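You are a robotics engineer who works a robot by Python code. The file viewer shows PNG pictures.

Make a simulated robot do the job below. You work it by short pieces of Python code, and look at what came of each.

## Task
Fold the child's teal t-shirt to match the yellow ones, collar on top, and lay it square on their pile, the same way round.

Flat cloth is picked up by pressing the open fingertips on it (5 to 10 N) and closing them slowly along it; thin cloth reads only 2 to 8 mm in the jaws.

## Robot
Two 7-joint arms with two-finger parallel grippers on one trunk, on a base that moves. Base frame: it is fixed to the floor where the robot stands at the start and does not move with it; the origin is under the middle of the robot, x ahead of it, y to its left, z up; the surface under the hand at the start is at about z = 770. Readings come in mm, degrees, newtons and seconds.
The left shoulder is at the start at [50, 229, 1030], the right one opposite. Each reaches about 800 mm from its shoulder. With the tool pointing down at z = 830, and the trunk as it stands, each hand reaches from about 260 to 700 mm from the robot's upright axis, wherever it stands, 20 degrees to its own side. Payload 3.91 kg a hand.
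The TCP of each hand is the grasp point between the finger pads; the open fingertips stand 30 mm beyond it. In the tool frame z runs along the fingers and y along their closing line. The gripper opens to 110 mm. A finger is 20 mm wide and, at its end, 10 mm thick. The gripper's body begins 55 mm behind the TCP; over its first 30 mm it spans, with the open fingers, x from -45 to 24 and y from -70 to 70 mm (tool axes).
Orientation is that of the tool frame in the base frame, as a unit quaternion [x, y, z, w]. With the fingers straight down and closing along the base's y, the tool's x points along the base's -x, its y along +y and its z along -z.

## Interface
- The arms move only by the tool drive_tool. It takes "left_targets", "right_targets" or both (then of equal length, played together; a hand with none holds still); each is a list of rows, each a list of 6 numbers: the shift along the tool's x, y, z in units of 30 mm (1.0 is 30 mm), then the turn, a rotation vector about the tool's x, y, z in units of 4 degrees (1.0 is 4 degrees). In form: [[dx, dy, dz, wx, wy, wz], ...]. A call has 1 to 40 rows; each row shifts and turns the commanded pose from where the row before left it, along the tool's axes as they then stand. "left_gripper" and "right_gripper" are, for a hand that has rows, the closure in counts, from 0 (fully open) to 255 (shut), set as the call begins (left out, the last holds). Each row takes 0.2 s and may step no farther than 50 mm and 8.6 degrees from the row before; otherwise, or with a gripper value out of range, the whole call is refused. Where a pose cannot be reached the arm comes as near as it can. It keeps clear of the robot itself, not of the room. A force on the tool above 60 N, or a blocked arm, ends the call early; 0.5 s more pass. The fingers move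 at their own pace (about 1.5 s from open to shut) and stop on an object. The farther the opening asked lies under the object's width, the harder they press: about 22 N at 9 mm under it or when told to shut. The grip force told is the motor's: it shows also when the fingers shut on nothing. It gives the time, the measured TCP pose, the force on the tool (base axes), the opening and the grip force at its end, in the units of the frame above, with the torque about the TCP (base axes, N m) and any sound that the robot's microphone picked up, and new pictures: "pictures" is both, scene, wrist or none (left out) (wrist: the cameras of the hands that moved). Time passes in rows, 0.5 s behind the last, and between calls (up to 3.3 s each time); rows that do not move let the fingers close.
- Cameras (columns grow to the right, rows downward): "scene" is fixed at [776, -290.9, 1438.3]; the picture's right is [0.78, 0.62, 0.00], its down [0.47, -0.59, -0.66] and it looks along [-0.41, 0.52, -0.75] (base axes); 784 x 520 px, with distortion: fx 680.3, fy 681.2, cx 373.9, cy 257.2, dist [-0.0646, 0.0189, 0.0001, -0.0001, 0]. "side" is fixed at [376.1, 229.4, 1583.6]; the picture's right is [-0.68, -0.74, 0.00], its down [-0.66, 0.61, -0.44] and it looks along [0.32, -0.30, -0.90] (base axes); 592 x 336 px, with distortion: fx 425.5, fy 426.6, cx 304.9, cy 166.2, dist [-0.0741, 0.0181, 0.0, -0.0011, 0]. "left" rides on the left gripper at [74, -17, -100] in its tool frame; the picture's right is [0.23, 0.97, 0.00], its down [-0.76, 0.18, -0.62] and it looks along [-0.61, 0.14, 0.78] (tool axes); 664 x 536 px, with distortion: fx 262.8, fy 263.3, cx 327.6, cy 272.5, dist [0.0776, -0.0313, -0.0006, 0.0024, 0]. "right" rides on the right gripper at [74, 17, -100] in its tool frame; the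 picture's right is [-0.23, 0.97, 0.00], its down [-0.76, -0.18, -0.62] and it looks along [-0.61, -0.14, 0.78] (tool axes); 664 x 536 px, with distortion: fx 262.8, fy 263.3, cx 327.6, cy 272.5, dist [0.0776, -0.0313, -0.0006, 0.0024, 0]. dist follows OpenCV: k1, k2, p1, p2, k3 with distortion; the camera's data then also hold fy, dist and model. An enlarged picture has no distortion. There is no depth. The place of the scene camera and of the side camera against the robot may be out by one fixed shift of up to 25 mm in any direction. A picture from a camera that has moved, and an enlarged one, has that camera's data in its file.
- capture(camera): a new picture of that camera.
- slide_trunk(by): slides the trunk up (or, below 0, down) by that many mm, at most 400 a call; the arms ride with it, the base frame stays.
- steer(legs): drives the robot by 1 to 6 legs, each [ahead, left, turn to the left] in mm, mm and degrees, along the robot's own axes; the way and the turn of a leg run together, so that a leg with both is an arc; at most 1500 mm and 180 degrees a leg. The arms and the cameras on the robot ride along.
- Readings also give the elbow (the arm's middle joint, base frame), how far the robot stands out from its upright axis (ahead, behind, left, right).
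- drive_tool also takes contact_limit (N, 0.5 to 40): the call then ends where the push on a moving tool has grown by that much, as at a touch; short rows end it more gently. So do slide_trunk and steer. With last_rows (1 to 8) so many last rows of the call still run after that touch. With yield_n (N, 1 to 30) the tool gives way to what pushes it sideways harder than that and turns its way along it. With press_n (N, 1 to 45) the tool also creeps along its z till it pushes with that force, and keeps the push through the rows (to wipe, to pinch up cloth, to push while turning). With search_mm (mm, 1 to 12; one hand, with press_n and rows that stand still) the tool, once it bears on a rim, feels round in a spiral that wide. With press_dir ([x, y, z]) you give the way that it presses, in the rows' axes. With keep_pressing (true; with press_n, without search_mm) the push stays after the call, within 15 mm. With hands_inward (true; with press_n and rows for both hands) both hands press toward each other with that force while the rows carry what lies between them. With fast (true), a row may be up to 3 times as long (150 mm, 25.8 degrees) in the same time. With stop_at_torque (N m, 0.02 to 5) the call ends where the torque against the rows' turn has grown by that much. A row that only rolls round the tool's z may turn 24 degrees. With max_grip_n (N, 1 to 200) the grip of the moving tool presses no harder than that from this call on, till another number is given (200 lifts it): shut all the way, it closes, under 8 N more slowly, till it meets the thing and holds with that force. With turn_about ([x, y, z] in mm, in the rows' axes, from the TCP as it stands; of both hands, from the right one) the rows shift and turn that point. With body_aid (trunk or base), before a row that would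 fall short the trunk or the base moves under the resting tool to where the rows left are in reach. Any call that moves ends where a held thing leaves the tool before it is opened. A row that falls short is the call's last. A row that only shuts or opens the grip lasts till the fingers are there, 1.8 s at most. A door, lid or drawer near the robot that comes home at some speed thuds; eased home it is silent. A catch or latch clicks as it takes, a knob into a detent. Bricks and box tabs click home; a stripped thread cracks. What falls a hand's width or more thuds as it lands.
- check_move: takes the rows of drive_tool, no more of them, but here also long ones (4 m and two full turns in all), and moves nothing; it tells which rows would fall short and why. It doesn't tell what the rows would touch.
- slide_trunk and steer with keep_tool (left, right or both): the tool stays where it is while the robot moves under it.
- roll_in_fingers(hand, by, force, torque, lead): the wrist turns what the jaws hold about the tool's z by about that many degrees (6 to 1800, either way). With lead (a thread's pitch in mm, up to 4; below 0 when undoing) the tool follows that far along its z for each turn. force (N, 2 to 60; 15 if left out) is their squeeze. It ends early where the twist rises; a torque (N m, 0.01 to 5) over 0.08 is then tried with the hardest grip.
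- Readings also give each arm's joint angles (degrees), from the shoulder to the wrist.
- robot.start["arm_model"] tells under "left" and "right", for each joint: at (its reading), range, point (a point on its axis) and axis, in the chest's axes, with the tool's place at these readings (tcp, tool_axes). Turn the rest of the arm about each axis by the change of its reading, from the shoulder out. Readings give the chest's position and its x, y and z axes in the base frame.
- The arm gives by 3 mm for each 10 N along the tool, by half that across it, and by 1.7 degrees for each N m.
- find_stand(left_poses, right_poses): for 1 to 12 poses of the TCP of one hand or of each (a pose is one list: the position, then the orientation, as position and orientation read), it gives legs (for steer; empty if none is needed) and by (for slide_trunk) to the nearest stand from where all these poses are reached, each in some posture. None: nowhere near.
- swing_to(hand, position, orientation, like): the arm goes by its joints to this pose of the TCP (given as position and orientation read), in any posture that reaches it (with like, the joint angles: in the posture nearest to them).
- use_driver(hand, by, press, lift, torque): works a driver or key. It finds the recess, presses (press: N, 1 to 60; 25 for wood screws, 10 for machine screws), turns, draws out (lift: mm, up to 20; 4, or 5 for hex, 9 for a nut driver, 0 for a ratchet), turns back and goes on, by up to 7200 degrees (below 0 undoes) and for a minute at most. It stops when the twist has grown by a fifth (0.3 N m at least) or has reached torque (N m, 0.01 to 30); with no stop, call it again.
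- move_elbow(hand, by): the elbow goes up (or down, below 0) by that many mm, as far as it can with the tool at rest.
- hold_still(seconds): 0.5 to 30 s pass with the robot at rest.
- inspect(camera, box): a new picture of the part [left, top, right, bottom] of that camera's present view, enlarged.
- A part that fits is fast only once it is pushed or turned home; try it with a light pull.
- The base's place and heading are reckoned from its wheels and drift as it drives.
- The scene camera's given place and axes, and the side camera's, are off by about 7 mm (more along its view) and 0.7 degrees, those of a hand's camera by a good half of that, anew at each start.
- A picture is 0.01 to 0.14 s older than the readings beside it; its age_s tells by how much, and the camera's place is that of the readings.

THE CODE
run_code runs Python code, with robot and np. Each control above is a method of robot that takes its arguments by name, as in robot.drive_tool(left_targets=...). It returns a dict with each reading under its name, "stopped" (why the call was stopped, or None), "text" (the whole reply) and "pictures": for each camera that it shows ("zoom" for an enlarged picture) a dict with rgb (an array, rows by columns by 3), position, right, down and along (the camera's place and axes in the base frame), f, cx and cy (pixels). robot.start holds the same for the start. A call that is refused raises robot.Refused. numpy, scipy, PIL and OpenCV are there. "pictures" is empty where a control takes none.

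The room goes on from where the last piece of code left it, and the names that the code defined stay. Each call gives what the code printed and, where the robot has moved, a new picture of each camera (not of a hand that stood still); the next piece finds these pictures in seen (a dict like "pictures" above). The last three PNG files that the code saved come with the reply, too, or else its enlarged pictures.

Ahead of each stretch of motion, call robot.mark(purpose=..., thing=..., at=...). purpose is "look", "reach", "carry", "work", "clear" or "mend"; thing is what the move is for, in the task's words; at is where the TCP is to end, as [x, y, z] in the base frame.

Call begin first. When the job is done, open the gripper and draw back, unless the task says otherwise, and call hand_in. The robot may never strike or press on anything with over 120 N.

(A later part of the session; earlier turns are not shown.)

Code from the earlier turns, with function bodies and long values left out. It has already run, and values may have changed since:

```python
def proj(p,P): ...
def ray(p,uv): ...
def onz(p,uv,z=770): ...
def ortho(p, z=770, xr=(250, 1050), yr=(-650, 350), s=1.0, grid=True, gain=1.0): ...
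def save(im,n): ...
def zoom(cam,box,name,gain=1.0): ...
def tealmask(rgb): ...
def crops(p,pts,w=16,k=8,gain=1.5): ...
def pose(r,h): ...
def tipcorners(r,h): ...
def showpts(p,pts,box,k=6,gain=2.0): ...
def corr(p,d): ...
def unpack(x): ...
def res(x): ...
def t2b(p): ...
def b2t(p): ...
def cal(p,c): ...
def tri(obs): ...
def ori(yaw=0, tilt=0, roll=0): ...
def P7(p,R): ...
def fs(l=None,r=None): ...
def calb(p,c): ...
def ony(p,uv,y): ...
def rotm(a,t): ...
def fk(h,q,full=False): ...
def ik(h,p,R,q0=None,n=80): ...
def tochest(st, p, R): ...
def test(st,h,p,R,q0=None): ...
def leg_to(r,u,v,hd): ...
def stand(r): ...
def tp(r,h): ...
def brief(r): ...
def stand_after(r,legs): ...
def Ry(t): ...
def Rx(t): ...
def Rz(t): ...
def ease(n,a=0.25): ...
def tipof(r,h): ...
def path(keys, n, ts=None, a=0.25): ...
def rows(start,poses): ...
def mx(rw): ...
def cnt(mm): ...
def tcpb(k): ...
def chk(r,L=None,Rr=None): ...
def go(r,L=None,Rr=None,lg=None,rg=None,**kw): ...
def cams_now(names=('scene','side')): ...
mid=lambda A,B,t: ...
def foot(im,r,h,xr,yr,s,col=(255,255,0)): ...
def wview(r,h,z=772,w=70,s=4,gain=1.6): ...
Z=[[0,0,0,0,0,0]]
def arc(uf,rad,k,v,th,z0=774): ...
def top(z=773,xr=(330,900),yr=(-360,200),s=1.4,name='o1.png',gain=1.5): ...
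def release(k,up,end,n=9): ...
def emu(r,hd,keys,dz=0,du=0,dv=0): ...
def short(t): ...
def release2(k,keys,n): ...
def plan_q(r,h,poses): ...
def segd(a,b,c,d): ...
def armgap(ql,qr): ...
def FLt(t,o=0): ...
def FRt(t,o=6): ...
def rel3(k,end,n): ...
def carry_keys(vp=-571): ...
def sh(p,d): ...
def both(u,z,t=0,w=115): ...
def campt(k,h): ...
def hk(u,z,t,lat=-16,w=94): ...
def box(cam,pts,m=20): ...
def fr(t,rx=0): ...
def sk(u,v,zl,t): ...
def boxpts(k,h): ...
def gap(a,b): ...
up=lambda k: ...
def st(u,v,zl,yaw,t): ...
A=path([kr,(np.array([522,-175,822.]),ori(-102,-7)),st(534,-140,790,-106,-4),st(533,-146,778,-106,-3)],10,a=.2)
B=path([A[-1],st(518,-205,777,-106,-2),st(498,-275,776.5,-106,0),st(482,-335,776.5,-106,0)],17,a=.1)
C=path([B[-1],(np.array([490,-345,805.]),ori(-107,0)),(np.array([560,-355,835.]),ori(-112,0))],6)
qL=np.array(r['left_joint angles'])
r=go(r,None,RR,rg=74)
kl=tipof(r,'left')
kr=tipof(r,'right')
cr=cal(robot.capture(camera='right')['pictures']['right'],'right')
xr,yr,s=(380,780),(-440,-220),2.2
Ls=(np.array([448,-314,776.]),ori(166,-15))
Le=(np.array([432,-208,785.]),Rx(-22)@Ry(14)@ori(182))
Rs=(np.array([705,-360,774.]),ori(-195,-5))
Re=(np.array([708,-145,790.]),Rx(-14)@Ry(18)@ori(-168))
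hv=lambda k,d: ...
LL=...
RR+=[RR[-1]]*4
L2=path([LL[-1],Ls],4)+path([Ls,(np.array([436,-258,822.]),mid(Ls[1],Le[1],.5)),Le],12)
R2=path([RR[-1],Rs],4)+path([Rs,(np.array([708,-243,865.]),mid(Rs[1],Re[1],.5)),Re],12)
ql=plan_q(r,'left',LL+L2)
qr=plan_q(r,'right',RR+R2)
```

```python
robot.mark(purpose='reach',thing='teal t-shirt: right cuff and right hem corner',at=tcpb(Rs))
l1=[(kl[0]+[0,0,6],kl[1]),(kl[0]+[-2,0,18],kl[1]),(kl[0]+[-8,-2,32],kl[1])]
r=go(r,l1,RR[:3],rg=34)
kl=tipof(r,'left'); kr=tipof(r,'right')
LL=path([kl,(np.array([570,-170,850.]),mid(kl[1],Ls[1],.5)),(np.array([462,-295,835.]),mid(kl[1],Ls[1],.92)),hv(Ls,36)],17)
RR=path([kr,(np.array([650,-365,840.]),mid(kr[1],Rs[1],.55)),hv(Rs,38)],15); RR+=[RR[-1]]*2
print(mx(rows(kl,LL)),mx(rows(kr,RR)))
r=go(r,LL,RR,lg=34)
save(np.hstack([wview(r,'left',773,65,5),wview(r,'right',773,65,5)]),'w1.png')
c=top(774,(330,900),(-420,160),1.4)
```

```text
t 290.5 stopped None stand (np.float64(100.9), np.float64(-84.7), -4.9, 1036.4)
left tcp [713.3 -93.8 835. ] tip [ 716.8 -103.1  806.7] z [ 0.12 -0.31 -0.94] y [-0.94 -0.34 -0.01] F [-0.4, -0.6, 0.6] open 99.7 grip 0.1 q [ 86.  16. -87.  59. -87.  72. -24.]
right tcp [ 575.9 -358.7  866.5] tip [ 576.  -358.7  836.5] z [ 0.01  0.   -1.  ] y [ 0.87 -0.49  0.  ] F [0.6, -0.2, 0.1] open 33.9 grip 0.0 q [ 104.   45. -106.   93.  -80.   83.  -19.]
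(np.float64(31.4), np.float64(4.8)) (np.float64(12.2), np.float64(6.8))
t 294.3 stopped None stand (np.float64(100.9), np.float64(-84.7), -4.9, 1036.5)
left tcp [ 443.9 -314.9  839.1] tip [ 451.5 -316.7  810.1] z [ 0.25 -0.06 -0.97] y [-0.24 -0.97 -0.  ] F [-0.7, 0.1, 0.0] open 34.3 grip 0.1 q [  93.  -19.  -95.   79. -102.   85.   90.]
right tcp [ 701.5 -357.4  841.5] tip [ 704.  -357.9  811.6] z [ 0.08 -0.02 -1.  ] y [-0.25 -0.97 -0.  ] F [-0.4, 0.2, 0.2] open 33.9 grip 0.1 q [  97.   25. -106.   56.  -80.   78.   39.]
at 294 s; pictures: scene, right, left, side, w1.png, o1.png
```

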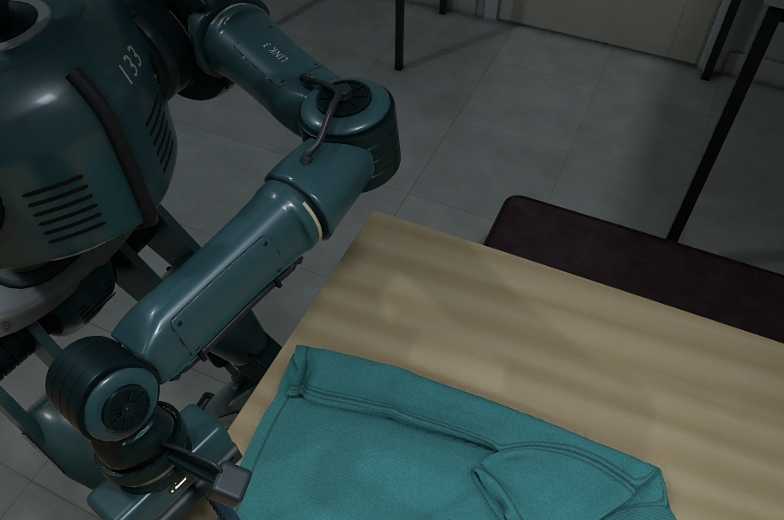

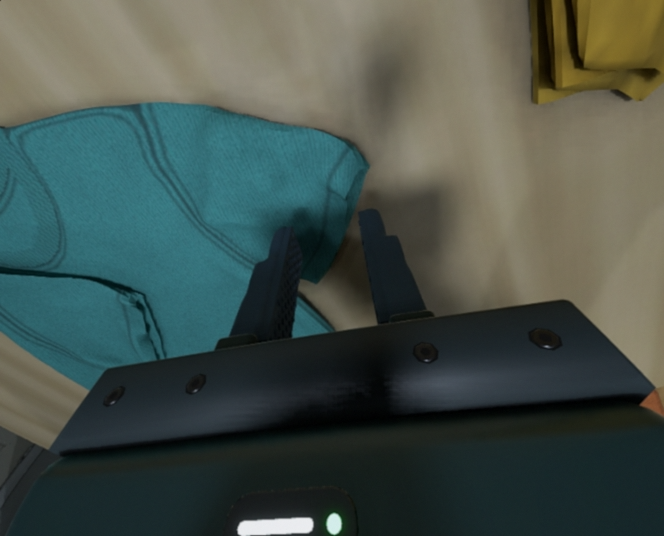

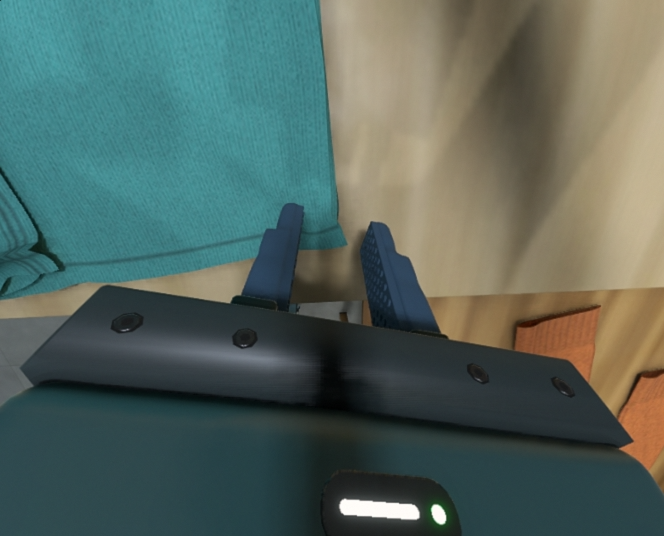

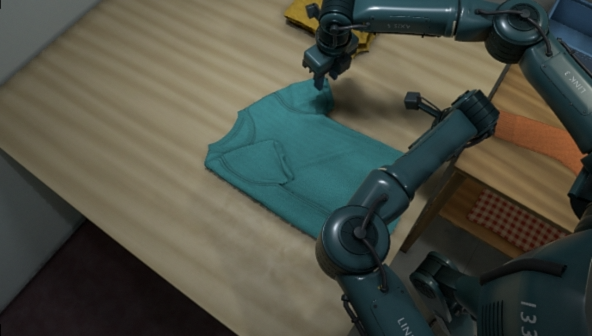

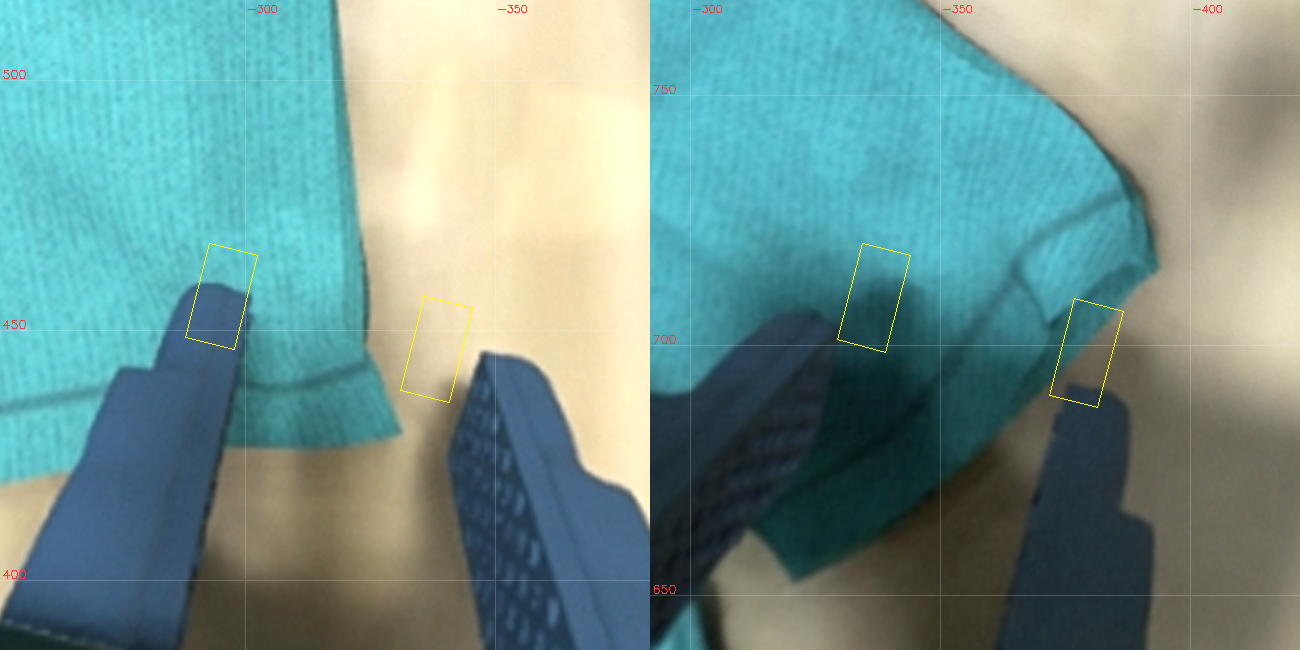

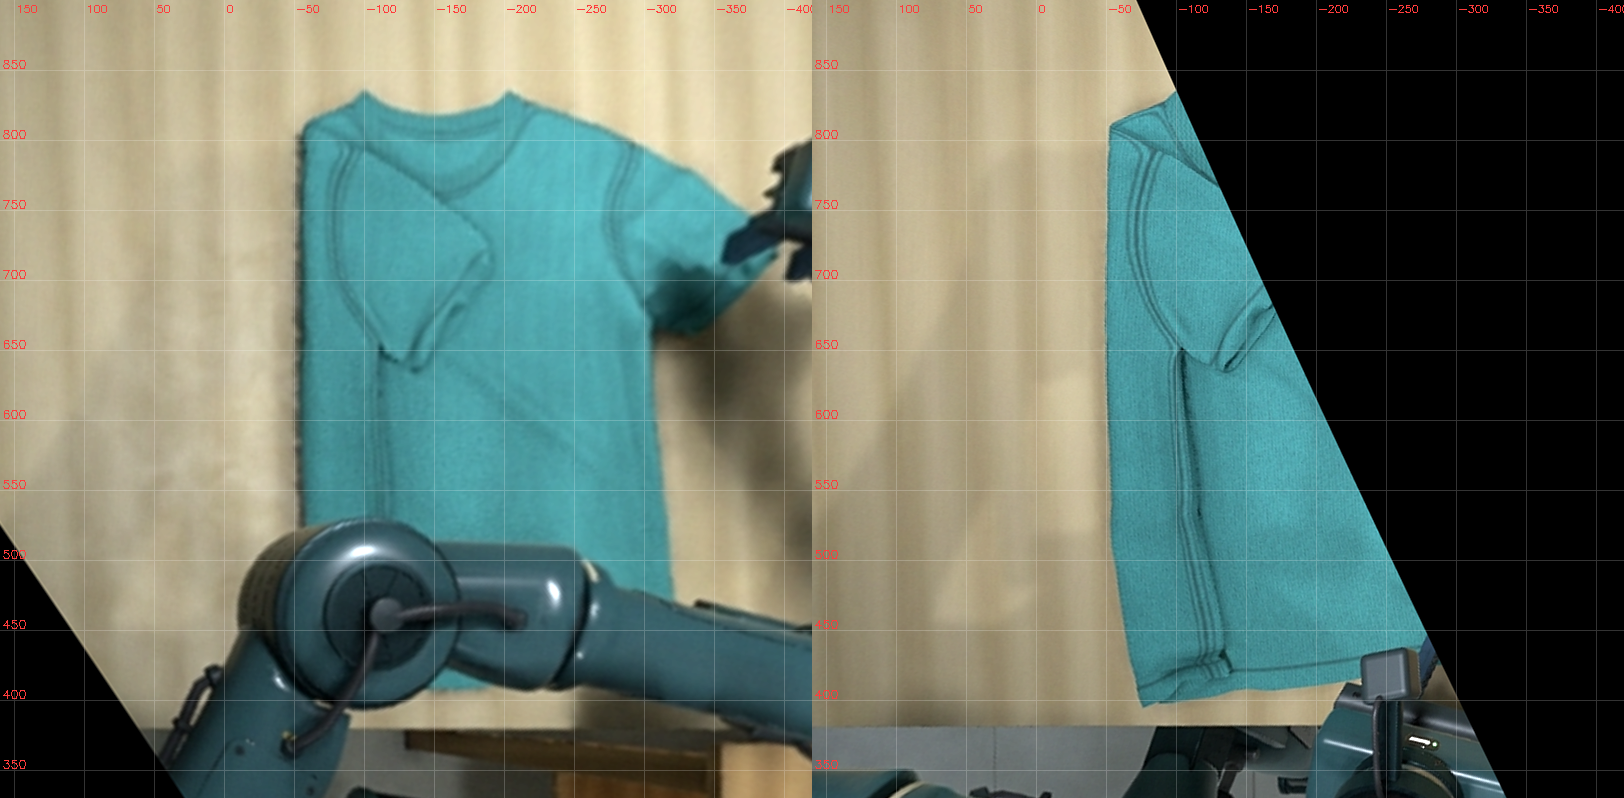

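```python
kl=tipof(r,'left'); kr=tipof(r,'right')
Ls=(np.array([449,-315,779.]),ori(171,-13)); Rs=(np.array([701,-361,777.]),ori(-198,-3))
LL=path([kl,Ls],5); RR=path([kr,Rs],5)
print(short(chk(r,LL,RR)))
r=go(r,LL,RR)
r=robot.drive_tool(left_targets=Z*4,right_targets=Z*4,press_n=7); brief(r)
im0=np.hstack([wview(r,'left',773,55,4.5),wview(r,'right',773,55,4.5)])
r=robot.drive_tool(left_targets=Z*6,right_targets=Z*6,left_gripper=255,right_gripper=255,press_n=7,max_grip_n=22); brief(r)
save(np.vstack([im0,np.hstack([wview(r,'left',773,55,4.5),wview(r,'right',773,55,4.5)])]),'w1.png')
c=top(774,(330,900),(-420,160),1.4)
```

```text
every row is in reach
t 295.6 stopped None stand (np.float64(100.9), np.float64(-84.7), -4.9, 1037.6)
left tcp [ 441.1 -314.   809.1] tip [ 447.7 -315.1  779.9] z [ 0.22 -0.04 -0.97] y [-0.16 -0.99  0.  ] F [-0.9, 0.0, -0.7] open 34.3 grip 0.0 q [  89.  -20.  -97.   77. -102.   84.   94.]
right tcp [ 698.2 -360.4  808.2] tip [ 700.1 -360.9  778.3] z [ 0.06 -0.02 -1.  ] y [-0.31 -0.95 -0.  ] F [-1.1, 0.5, 0.6] open 33.9 grip 0.0 q [  94.   24. -108.   54.  -80.   76.   42.]
t 296.7 stopped None stand (np.float64(100.9), np.float64(-84.7), -4.9, 1038.0)
left tcp [ 443.1 -313.2  803. ] tip [ 449.9 -314.3  773.8] z [ 0.23 -0.04 -0.97] y [-0.15 -0.99  0.  ] F [-1.4, 0.0, 9.4] open 34.2 grip 0.1 q [  89.  -20.  -98.   77. -103.   83.   94.]
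right tcp [ 699.  -360.6  803. ] tip [ 700.8 -361.1  773.1] z [ 0.06 -0.02 -1.  ] y [-0.31 -0.95 -0.  ] F [-1.7, -0.9, 5.5] open 33.9 grip 0.0 q [  93.   24. -108.   53.  -79.   76.   41.]
t 302.9 stopped None stand (np.float64(101.0), np.float64(-84.7), -4.9, 1037.8)
left tcp [ 443.2 -313.1  803.2] tip [ 450.  -314.2  774. ] z [ 0.23 -0.04 -0.97] y [-0.15 -0.99  0.  ] F [0.7, 0.8, 5.6] open 3.0 grip 22.0 q [  89.  -20.  -98.   77. -103.   83.   95.]
right tcp [ 699.5 -360.4  802.9] tip [ 701.1 -360.6  772.9] z [ 0.05 -0.01 -1.  ] y [-0.31 -0.95 -0.01] F [-0.8, 2.1, 8.1] open 4.0 grip 4.6 q [  93.   24. -108.   52.  -79.   76.   40.]
at 303 s; pictures: scene, right, left, side, w1.png, o1.png
```

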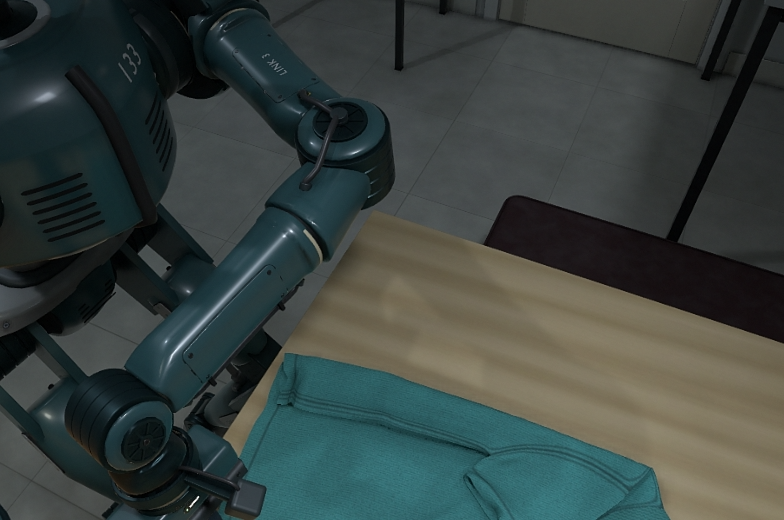

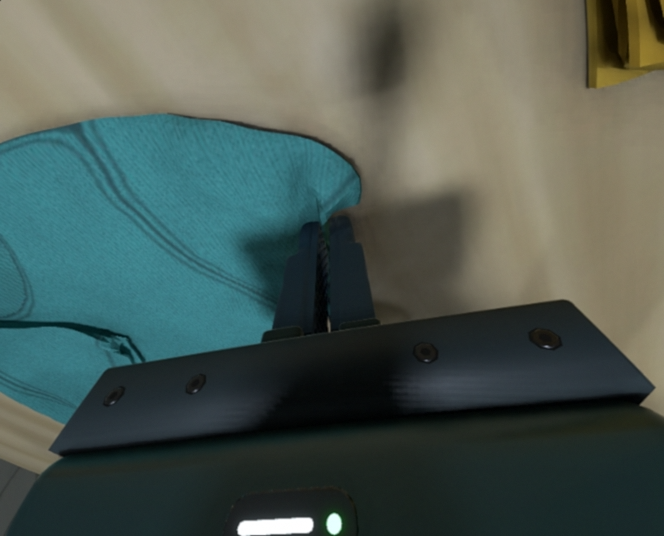

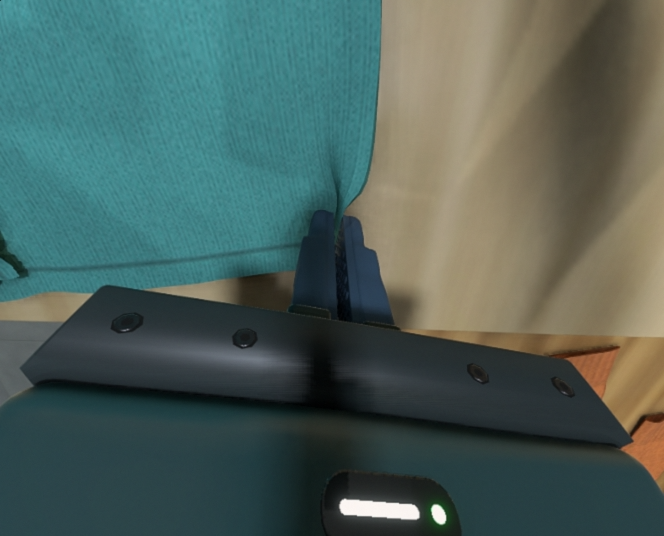

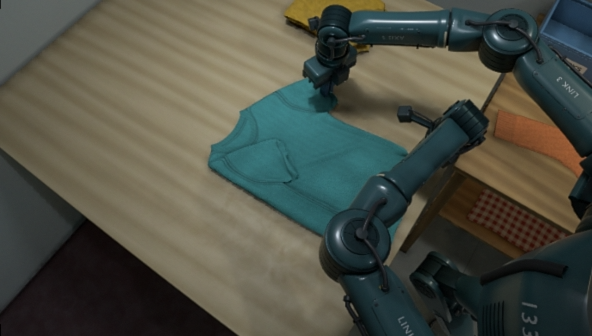

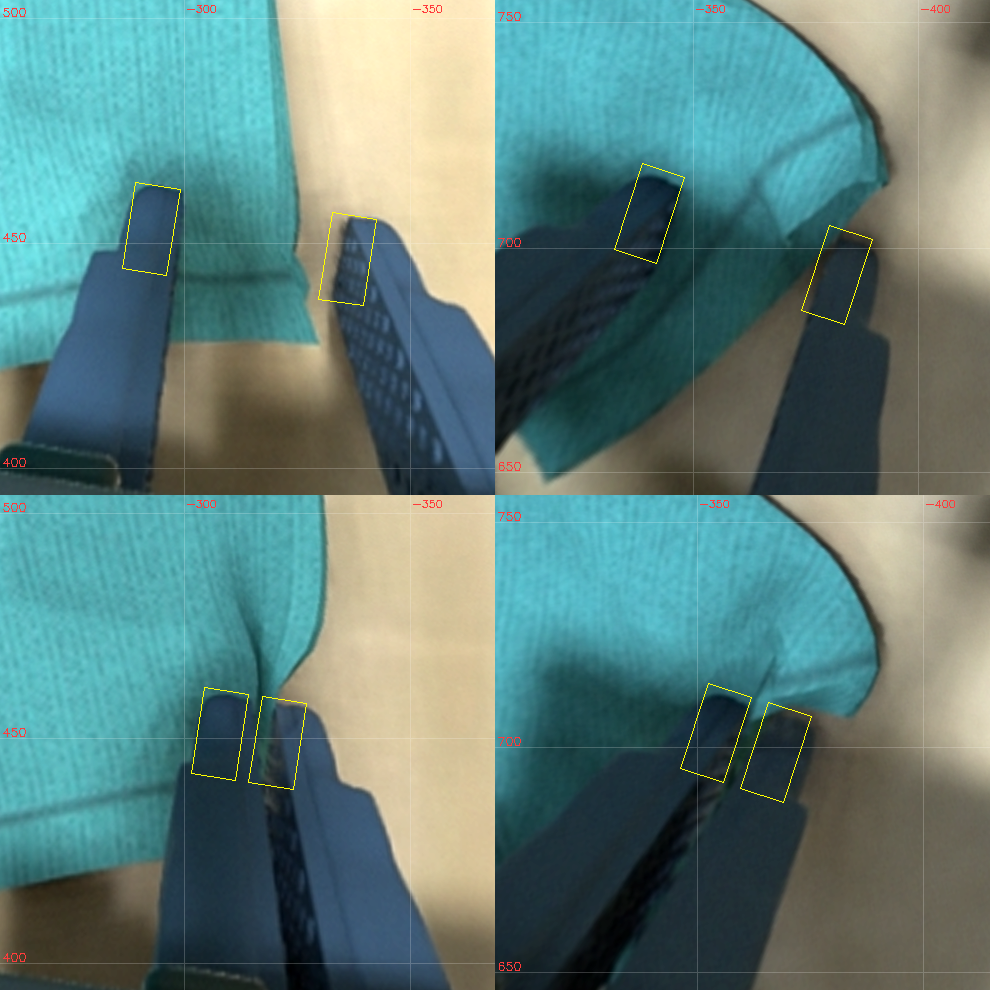

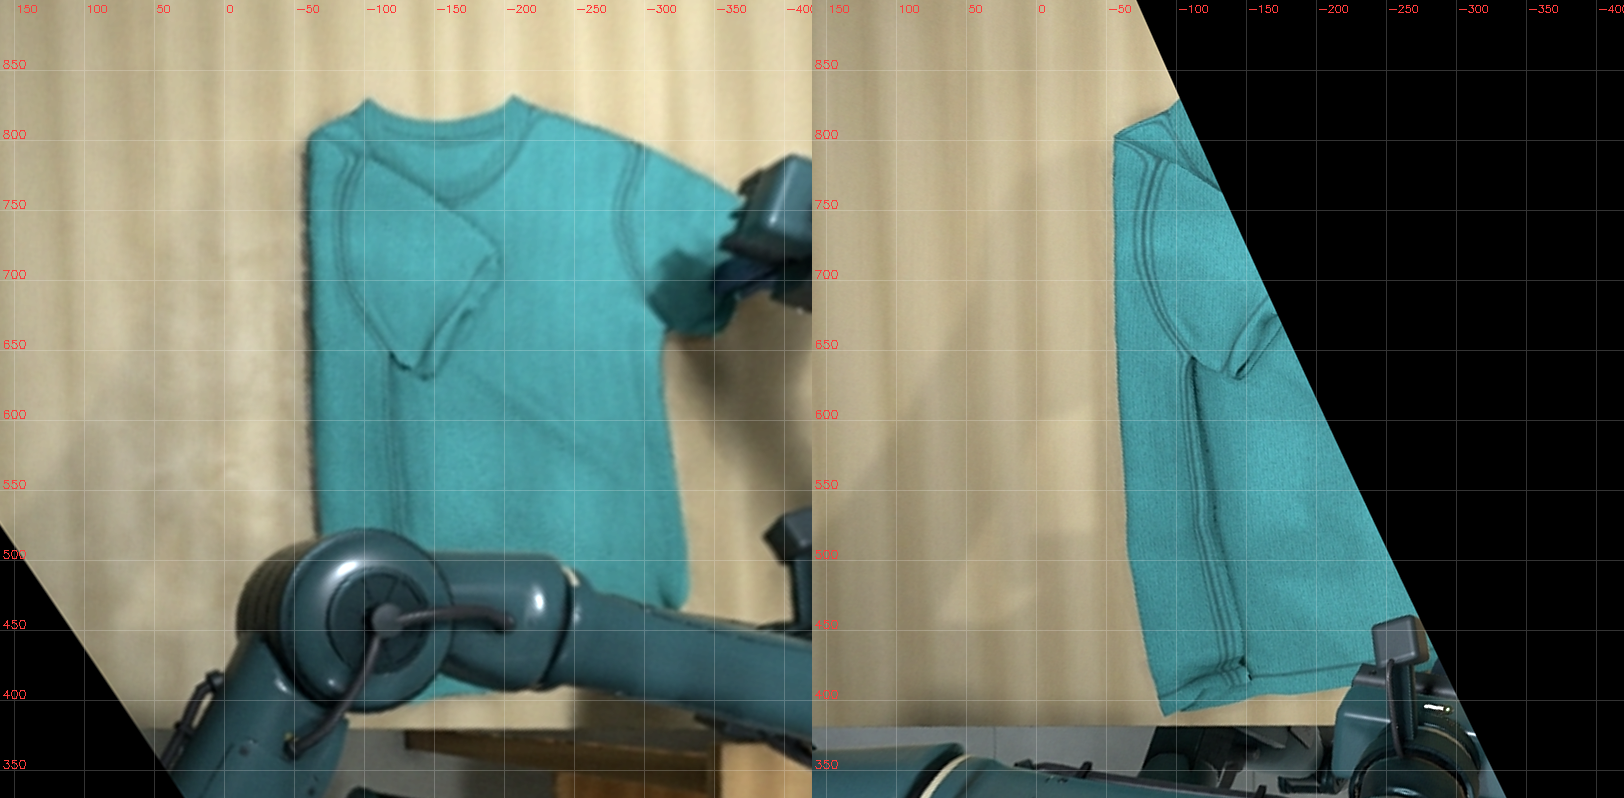

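```python
kl=tipof(r,'left'); kr=tipof(r,'right')
Le=(np.array([443,-231,785.]),Rx(-24)@Ry(14)@ori(190)); Re=(np.array([697,-146,791.]),Rx(-20)@Ry(20)@ori(-166))
def arc(k,e,vf,hap):
    p=k[0]; q=e[0]; r0=vf-p[1]; r1=q[1]-vf; out=[k]
    for th in(30,60,90,120,150):
        t=th/180; a=np.radians(th); rr=r0 if th<90 else r1
        out.append((np.array([p[0]+(q[0]-p[0])*t,vf-rr*np.cos(a),p[2]+(q[2]-p[2])*t**2+(hap-p[2]-(q[2]-p[2])*.25)*np.sin(a)+(3 if th<100 else 0)]),mid(k[1],e[1],t)))
    return out+[e]
ts=np.linspace(0,1,7)
LL=path(arc(kl,Le,-266,818),24,ts=ts,a=.2); RR=path(arc(kr,Re,-243,876),24,ts=ts,a=.2)
ql=plan_q(r,'left',LL); qr=plan_q(r,'right',RR); print([armgap(a[0],b[0]) for a,b in zip(ql,qr)][::2],[gap(a,b) for a,b in zip(LL,RR)][::2])
t=short(chk(r,LL,RR)); print(t,mx(rows(kl,LL)),mx(rows(kr,RR)))
if t.startswith('every'):
    robot.mark(purpose='work',thing='teal t-shirt: fold the right side in',at=tcpb(Re))
    r=go(r,LL,RR)
    c=top(778,(330,900),(-420,160),1.4)
    cl=cal(robot.capture(camera='left')['pictures']['left'],'left'); cr=cal(robot.capture(camera='right')['pictures']['right'],'right')
    xr,yr,s=(370,870),(-310,-20),1.9
    save(np.hstack([foot(ortho(x,779,xr,yr,s,gain=1.6),r,h,xr,yr,s) for x,h in((cl,'left'),(cr,'right'))]),'w1.png')
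```

```text
[153, 157, 163, 168, 170, 169, 166, 162, 157, 153, 151, 150] [128, 128, 126, 123, 119, 117, 115, 114, 111, 108, 102, 100]
every row is in reach (np.float64(8.9), np.float64(1.7)) (np.float64(20.6), np.float64(2.3))
t 308.1 stopped None stand (np.float64(100.9), np.float64(-84.7), -4.9, 1037.3)
left tcp [ 435.8 -219.   808.5] tip [ 442.9 -230.8  781.8] z [ 0.24 -0.39 -0.89] y [ 0.17 -0.89  0.43] F [0.2, 0.6, 0.5] open 3.1 grip 22.0 q [  82.   10.  -95.  114. -122.   71.  127.]
right tcp [ 687.2 -137.3  809.9] tip [ 697.6 -147.   783.5] z [ 0.34 -0.32 -0.88] y [ 0.22 -0.88  0.41] F [-0.9, -0.6, -0.1] open 3.7 grip 4.3 q [  97.   -6. -116.   57.  -98.   77.   44.]
at 308 s; pictures: scene, right, left, side, o1.png, w1.png
```

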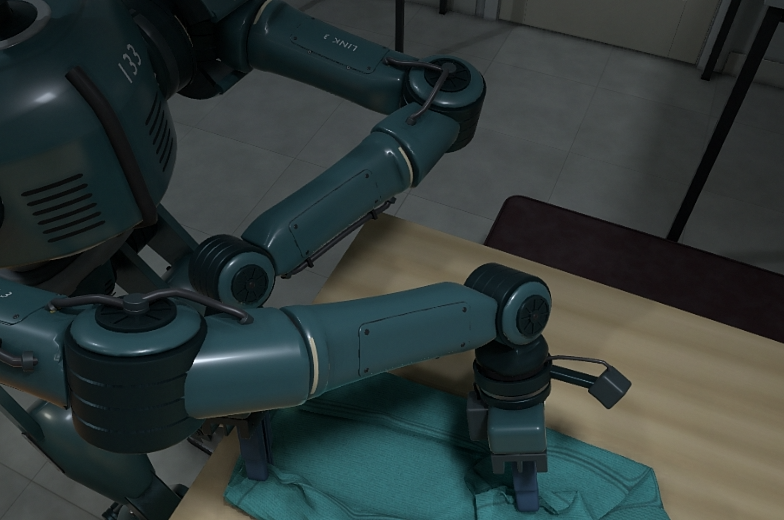

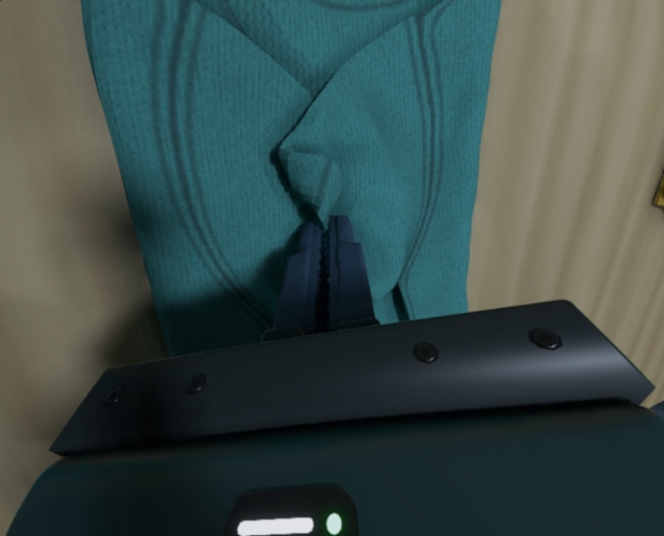

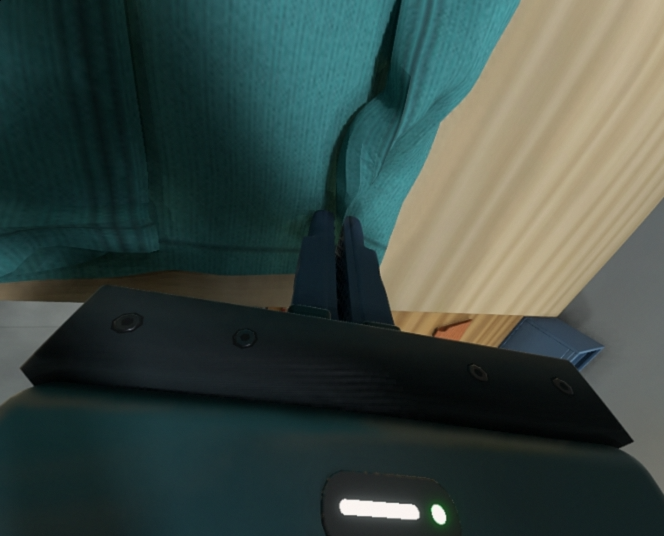

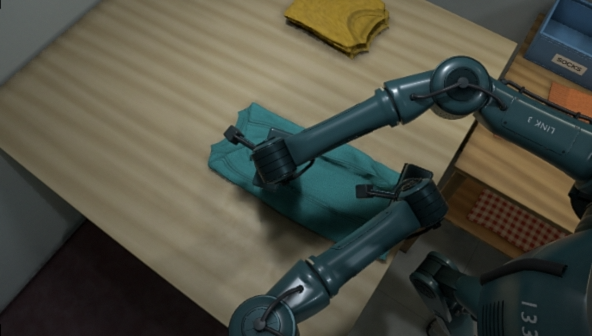

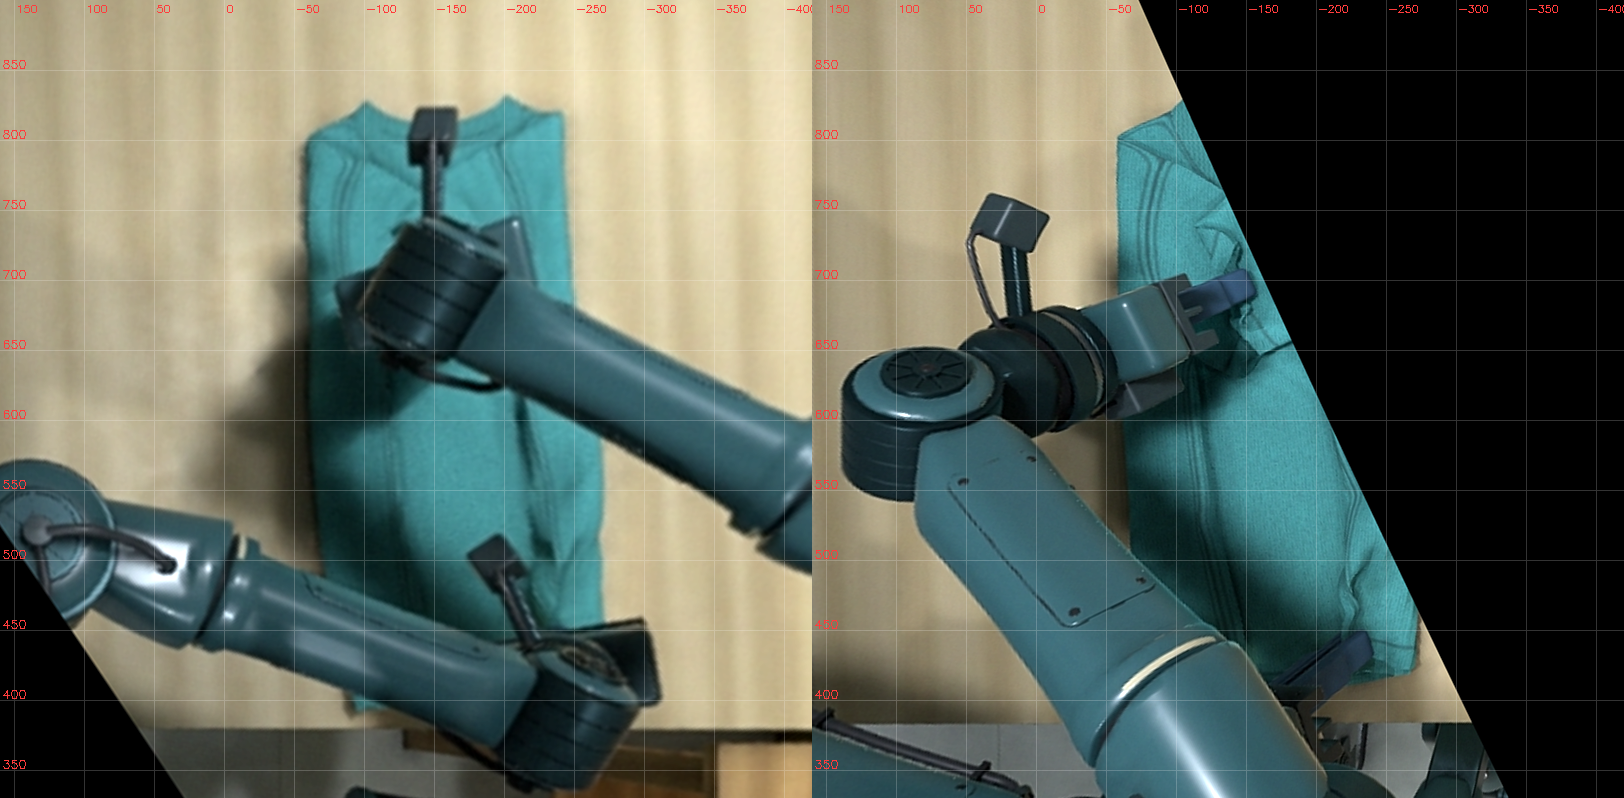

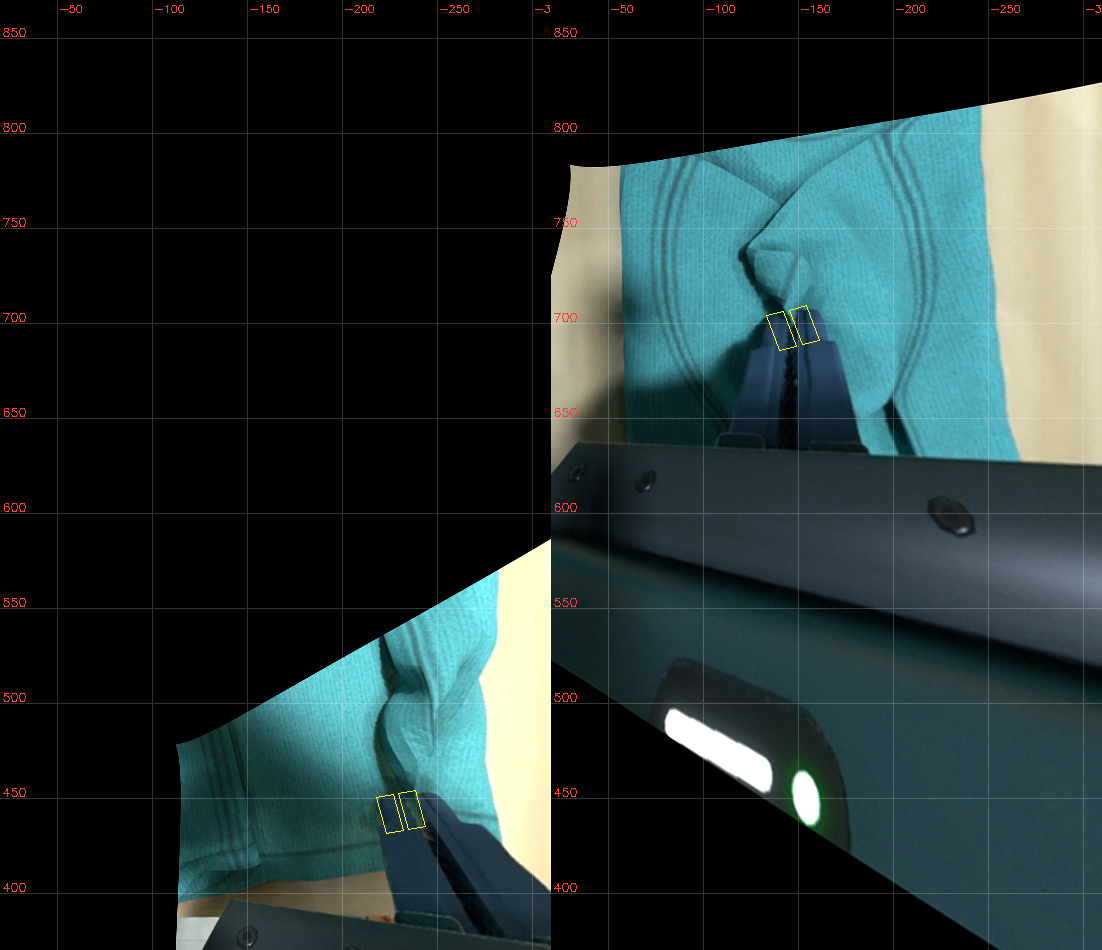

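```python
kl=tipof(r,'left'); kr=tipof(r,'right')
Le=(np.array([426,-219,786.]),Rx(-26)@Ry(14)@ori(186)); Re=(np.array([699,-138,790.]),Rx(-20)@Ry(20)@ori(-164))
LL=path([kl,(np.array([433,-225,791.]),mid(kl[1],Le[1],.5)),Le],6); RR=path([kr,(np.array([699,-142,793.]),Re[1]),Re],6)
print(short(chk(r,LL,RR)))
r=go(r,LL,RR)
c=top(778,(330,900),(-420,160),1.4)
cl=cal(robot.capture(camera='left')['pictures']['left'],'left'); cr=cal(robot.capture(camera='right')['pictures']['right'],'right')
save(np.hstack([foot(ortho(x,779,xr,yr,s,gain=1.6),r,h,xr,yr,s) for x,h in((cl,'left'),(cr,'right'))]),'w1.png')
```

```text
every row is in reach
t 309.9 stopped None stand (np.float64(100.9), np.float64(-84.7), -4.9, 1037.3)
left tcp [ 418.9 -206.1  811.8] tip [ 426.2 -219.1  785.7] z [ 0.24 -0.43 -0.87] y [ 0.1  -0.88  0.47] F [-0.4, -1.3, 0.0] open 3.1 grip 22.4 q [  82.   12.  -96.  120. -125.   71.  128.]
right tcp [ 689.  -128.6  815.9] tip [ 699.1 -138.3  789.4] z [ 0.34 -0.32 -0.88] y [ 0.26 -0.87  0.42] F [-0.5, -0.1, 0.3] open 3.7 grip 4.9 q [  97.   -8. -115.   54.  -97.   78.   40.]
at 312 s; pictures: scene, right, left, side, o1.png, w1.png
```

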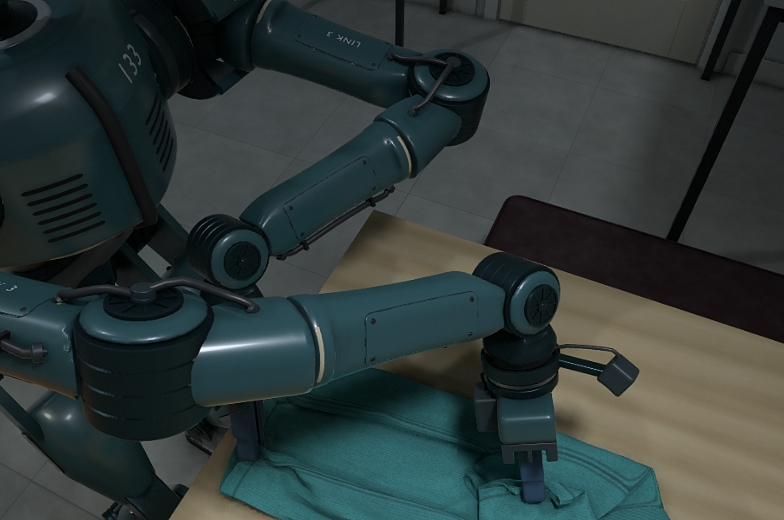

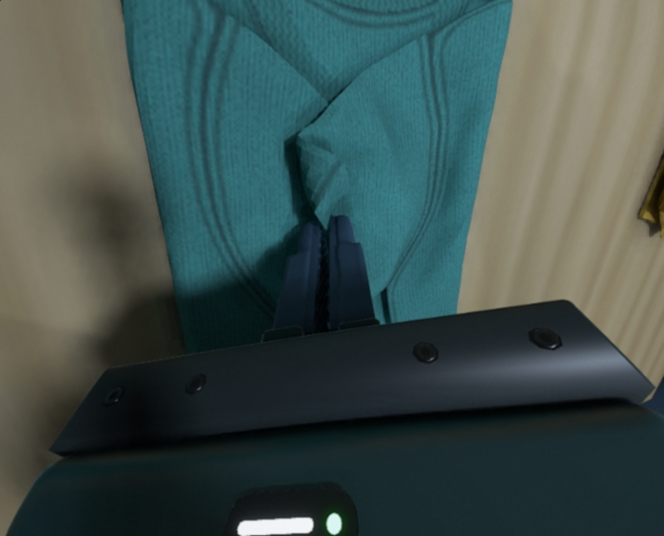

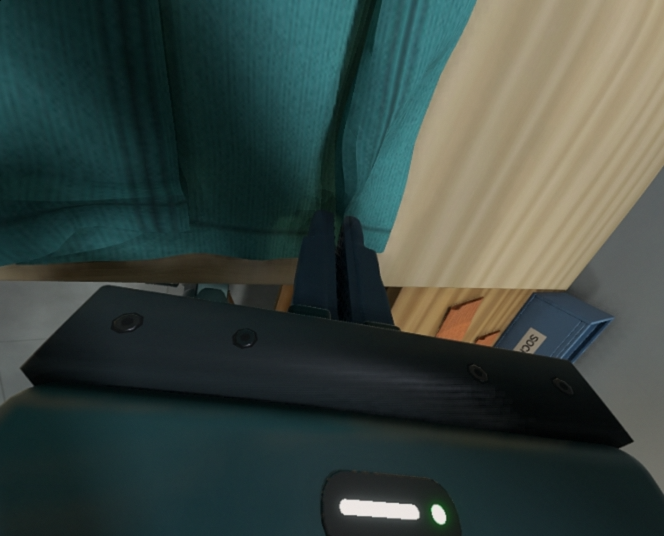

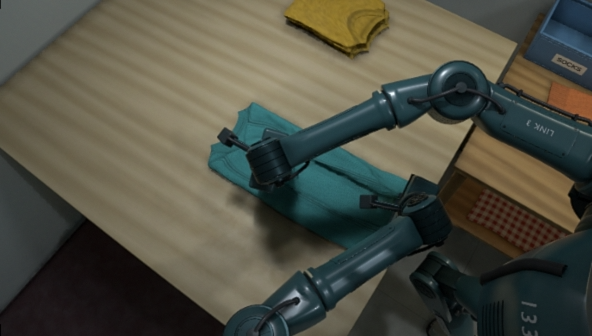

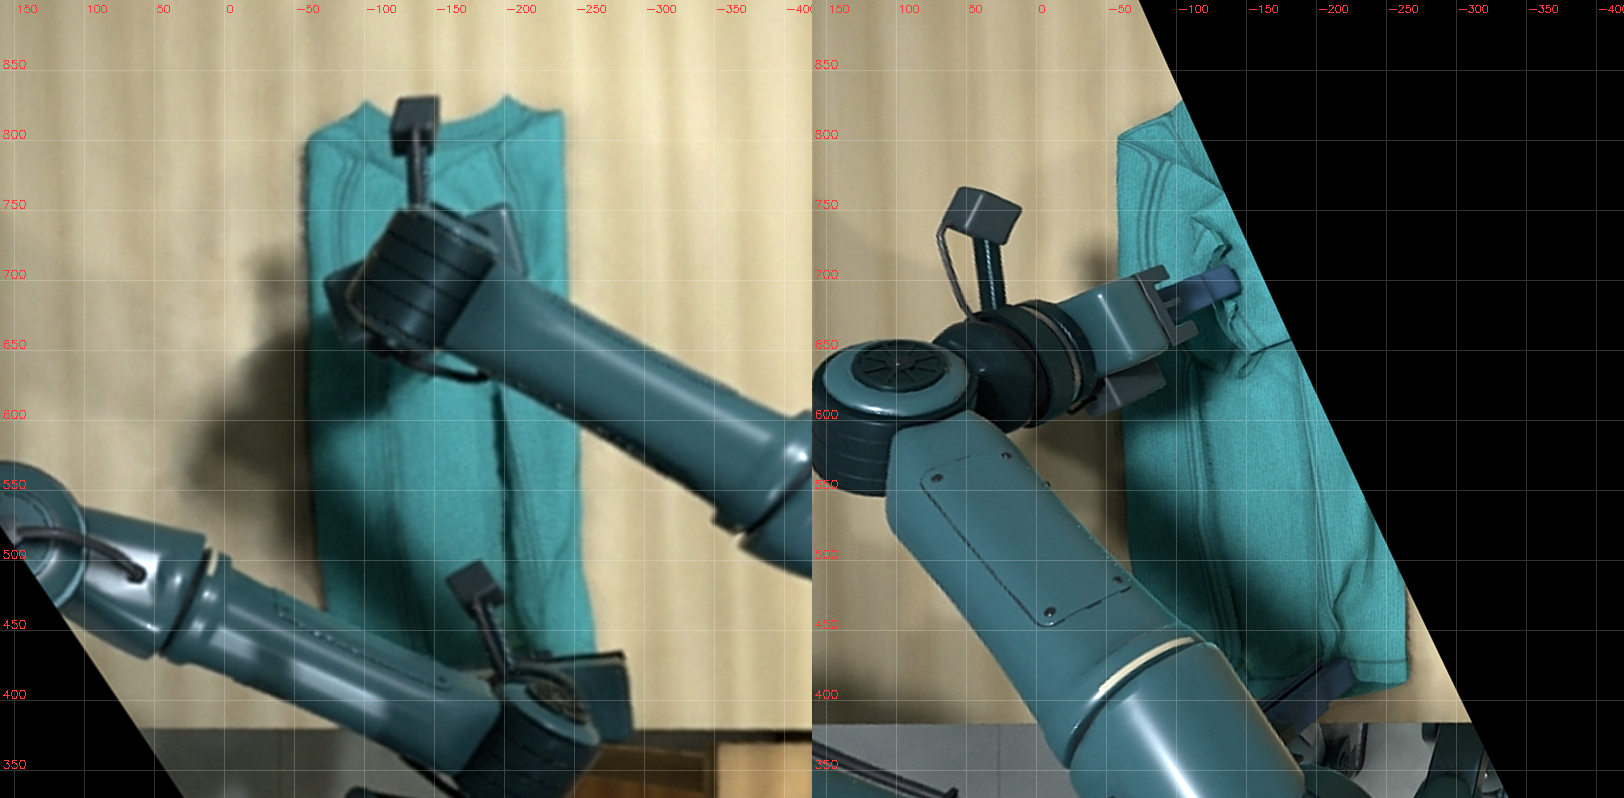

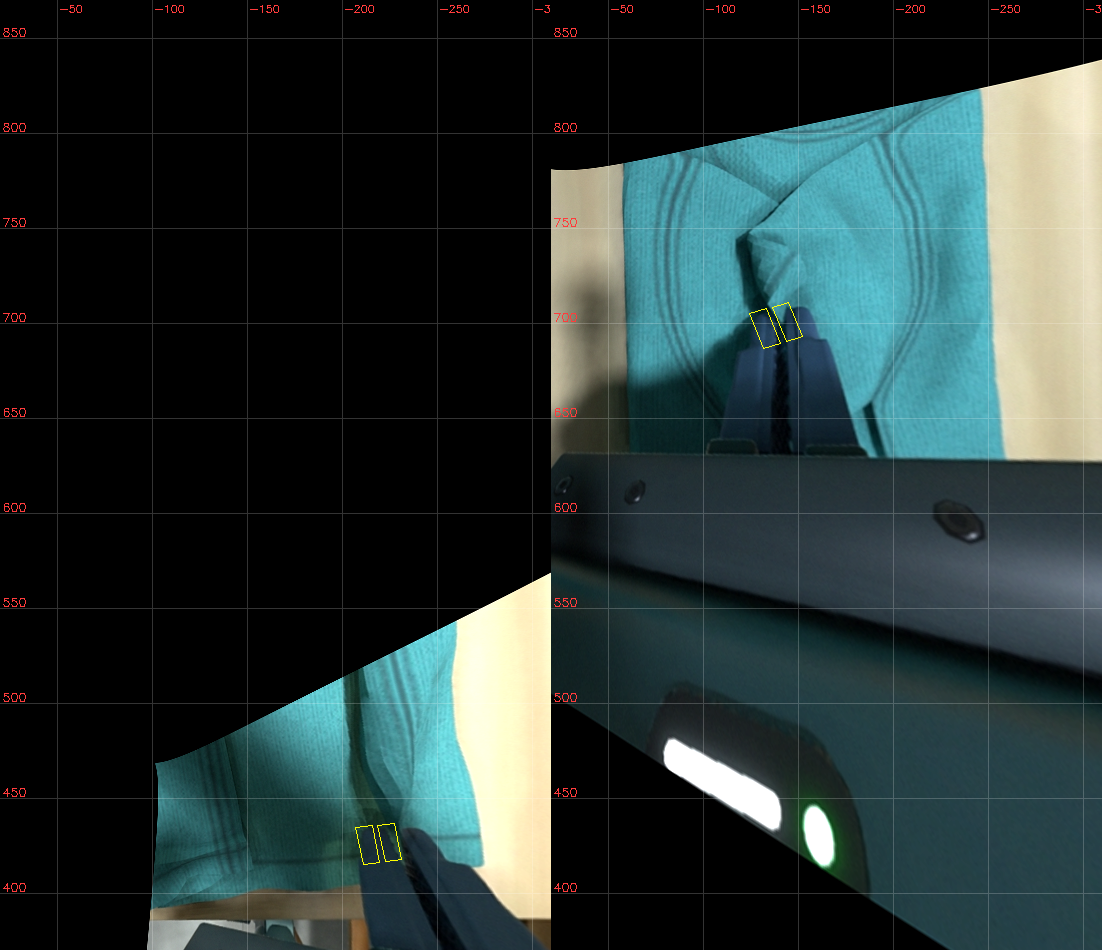

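```python
kl=tipof(r,'left'); kr=tipof(r,'right')
KLh=(np.array([786,-73,822.]),ori(118,-26)); KRh=(np.array([798,-229,822.]),ori(-131,-28))
LL=release2(kl,[(np.array([520,-110,862.]),mid(kl[1],KLh[1],.35)),(np.array([700,-40,858.]),mid(kl[1],KLh[1],.8)),KLh],23)
RR=release2(kr,[(np.array([745,-205,850.]),mid(kr[1],KRh[1],.6)),KRh],18); RR+=[RR[-1]]*(len(LL)-len(RR))
KLp=(np.array([792,-73,777.]),KLh[1]); KRp=(np.array([806,-229,777.]),KRh[1])
print(mx(rows(kl,LL)),mx(rows(kr,RR)),short(chk(r,LL+path([KLh,KLp],4),RR+path([KRh,KRp],4))))
ql=plan_q(r,'left',LL); qr=plan_q(r,'right',RR+path([KRh,KRp],4)); print([armgap(a[0],b[0]) for a,b in zip(ql,qr)]); print([gap(a,b) for a,b in zip(LL,RR)],np.round(qr[-1][0]),qr[-1][1])
```

```text
(np.float64(35.0), np.float64(4.9)) (np.float64(20.6), np.float64(4.1)) every row is in reach
[168, 167, 168, 168, 170, 172, 175, 179, 184, 190, 198, 207, 212, 219, 225, 232, 236, 236, 232, 224, 212, 200, 191, 184, 180, 179]
[115, 115, 115, 115, 114, 111, 106, 95, 78, 59, 62, 71, 81, 90, 105, 124, 141, 148, 148, 144, 132, 119, 110, 103, 99, 97] [ 84.   1. -90.  14. -72.  63. -47.] 0.29827159116767743
at 313 s; pictures: scene, side
```

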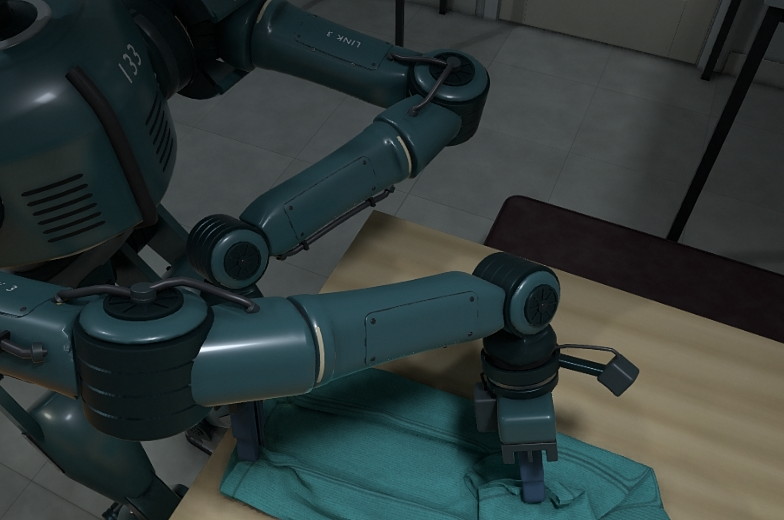

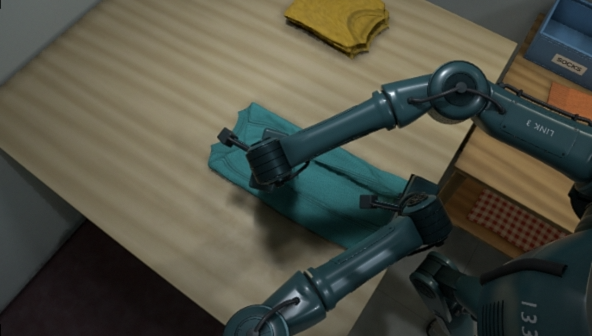

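```python
def camarm(k,h,q):
    o='right' if h=='left' else 'left'; _,_,P,_=fk(o,q,True); c=tochest(stand(r),campt(k,h),k[1])[0]
    return round(float(segd(P[3],P[5],c,c+1e-3)))
d=[camarm(a,'left',b[0]) for a,b in zip(LL,qr)]; print(d)
if min(d)>85:
    robot.mark(purpose='reach',thing='teal t-shirt: let go of the right side, on to both shoulders',at=tcpb(KLp))
    r=go(r,LL,RR,lg=36,rg=36)
    c=top(778,(330,900),(-420,160),1.4)
    save(np.hstack([wview(r,'left',776,75,4.6),wview(r,'right',776,75,4.6)]),'w1.png')
```

```text
[131, 131, 131, 130, 129, 126, 124, 123, 122, 123, 131, 150, 173, 195, 217, 239, 256, 267, 271, 270, 263, 255, 249, 245, 242, 241]
t 318.5 stopped None stand (np.float64(100.9), np.float64(-84.7), -4.9, 1039.2)
left tcp [779.  -62.2 849. ] tip [785.2 -73.8 822. ] z [ 0.21 -0.39 -0.9 ] y [-0.88 -0.47 -0.  ] F [-0.3, 0.5, -0.7] open 36.1 grip 0.0 q [ 87.  12. -86.  40. -82.  67. -32.]
right tcp [ 787.8 -239.6  850.1] tip [ 797.1 -229.   823.6] z [ 0.31  0.35 -0.88] y [ 0.75 -0.66  0.  ] F [-0.2, 1.0, -0.9] open 35.4 grip 0.0 q [ 88.   7. -91.  27. -73.  65. -38.]
at 319 s; pictures: scene, right, left, side, o1.png, w1.png
```

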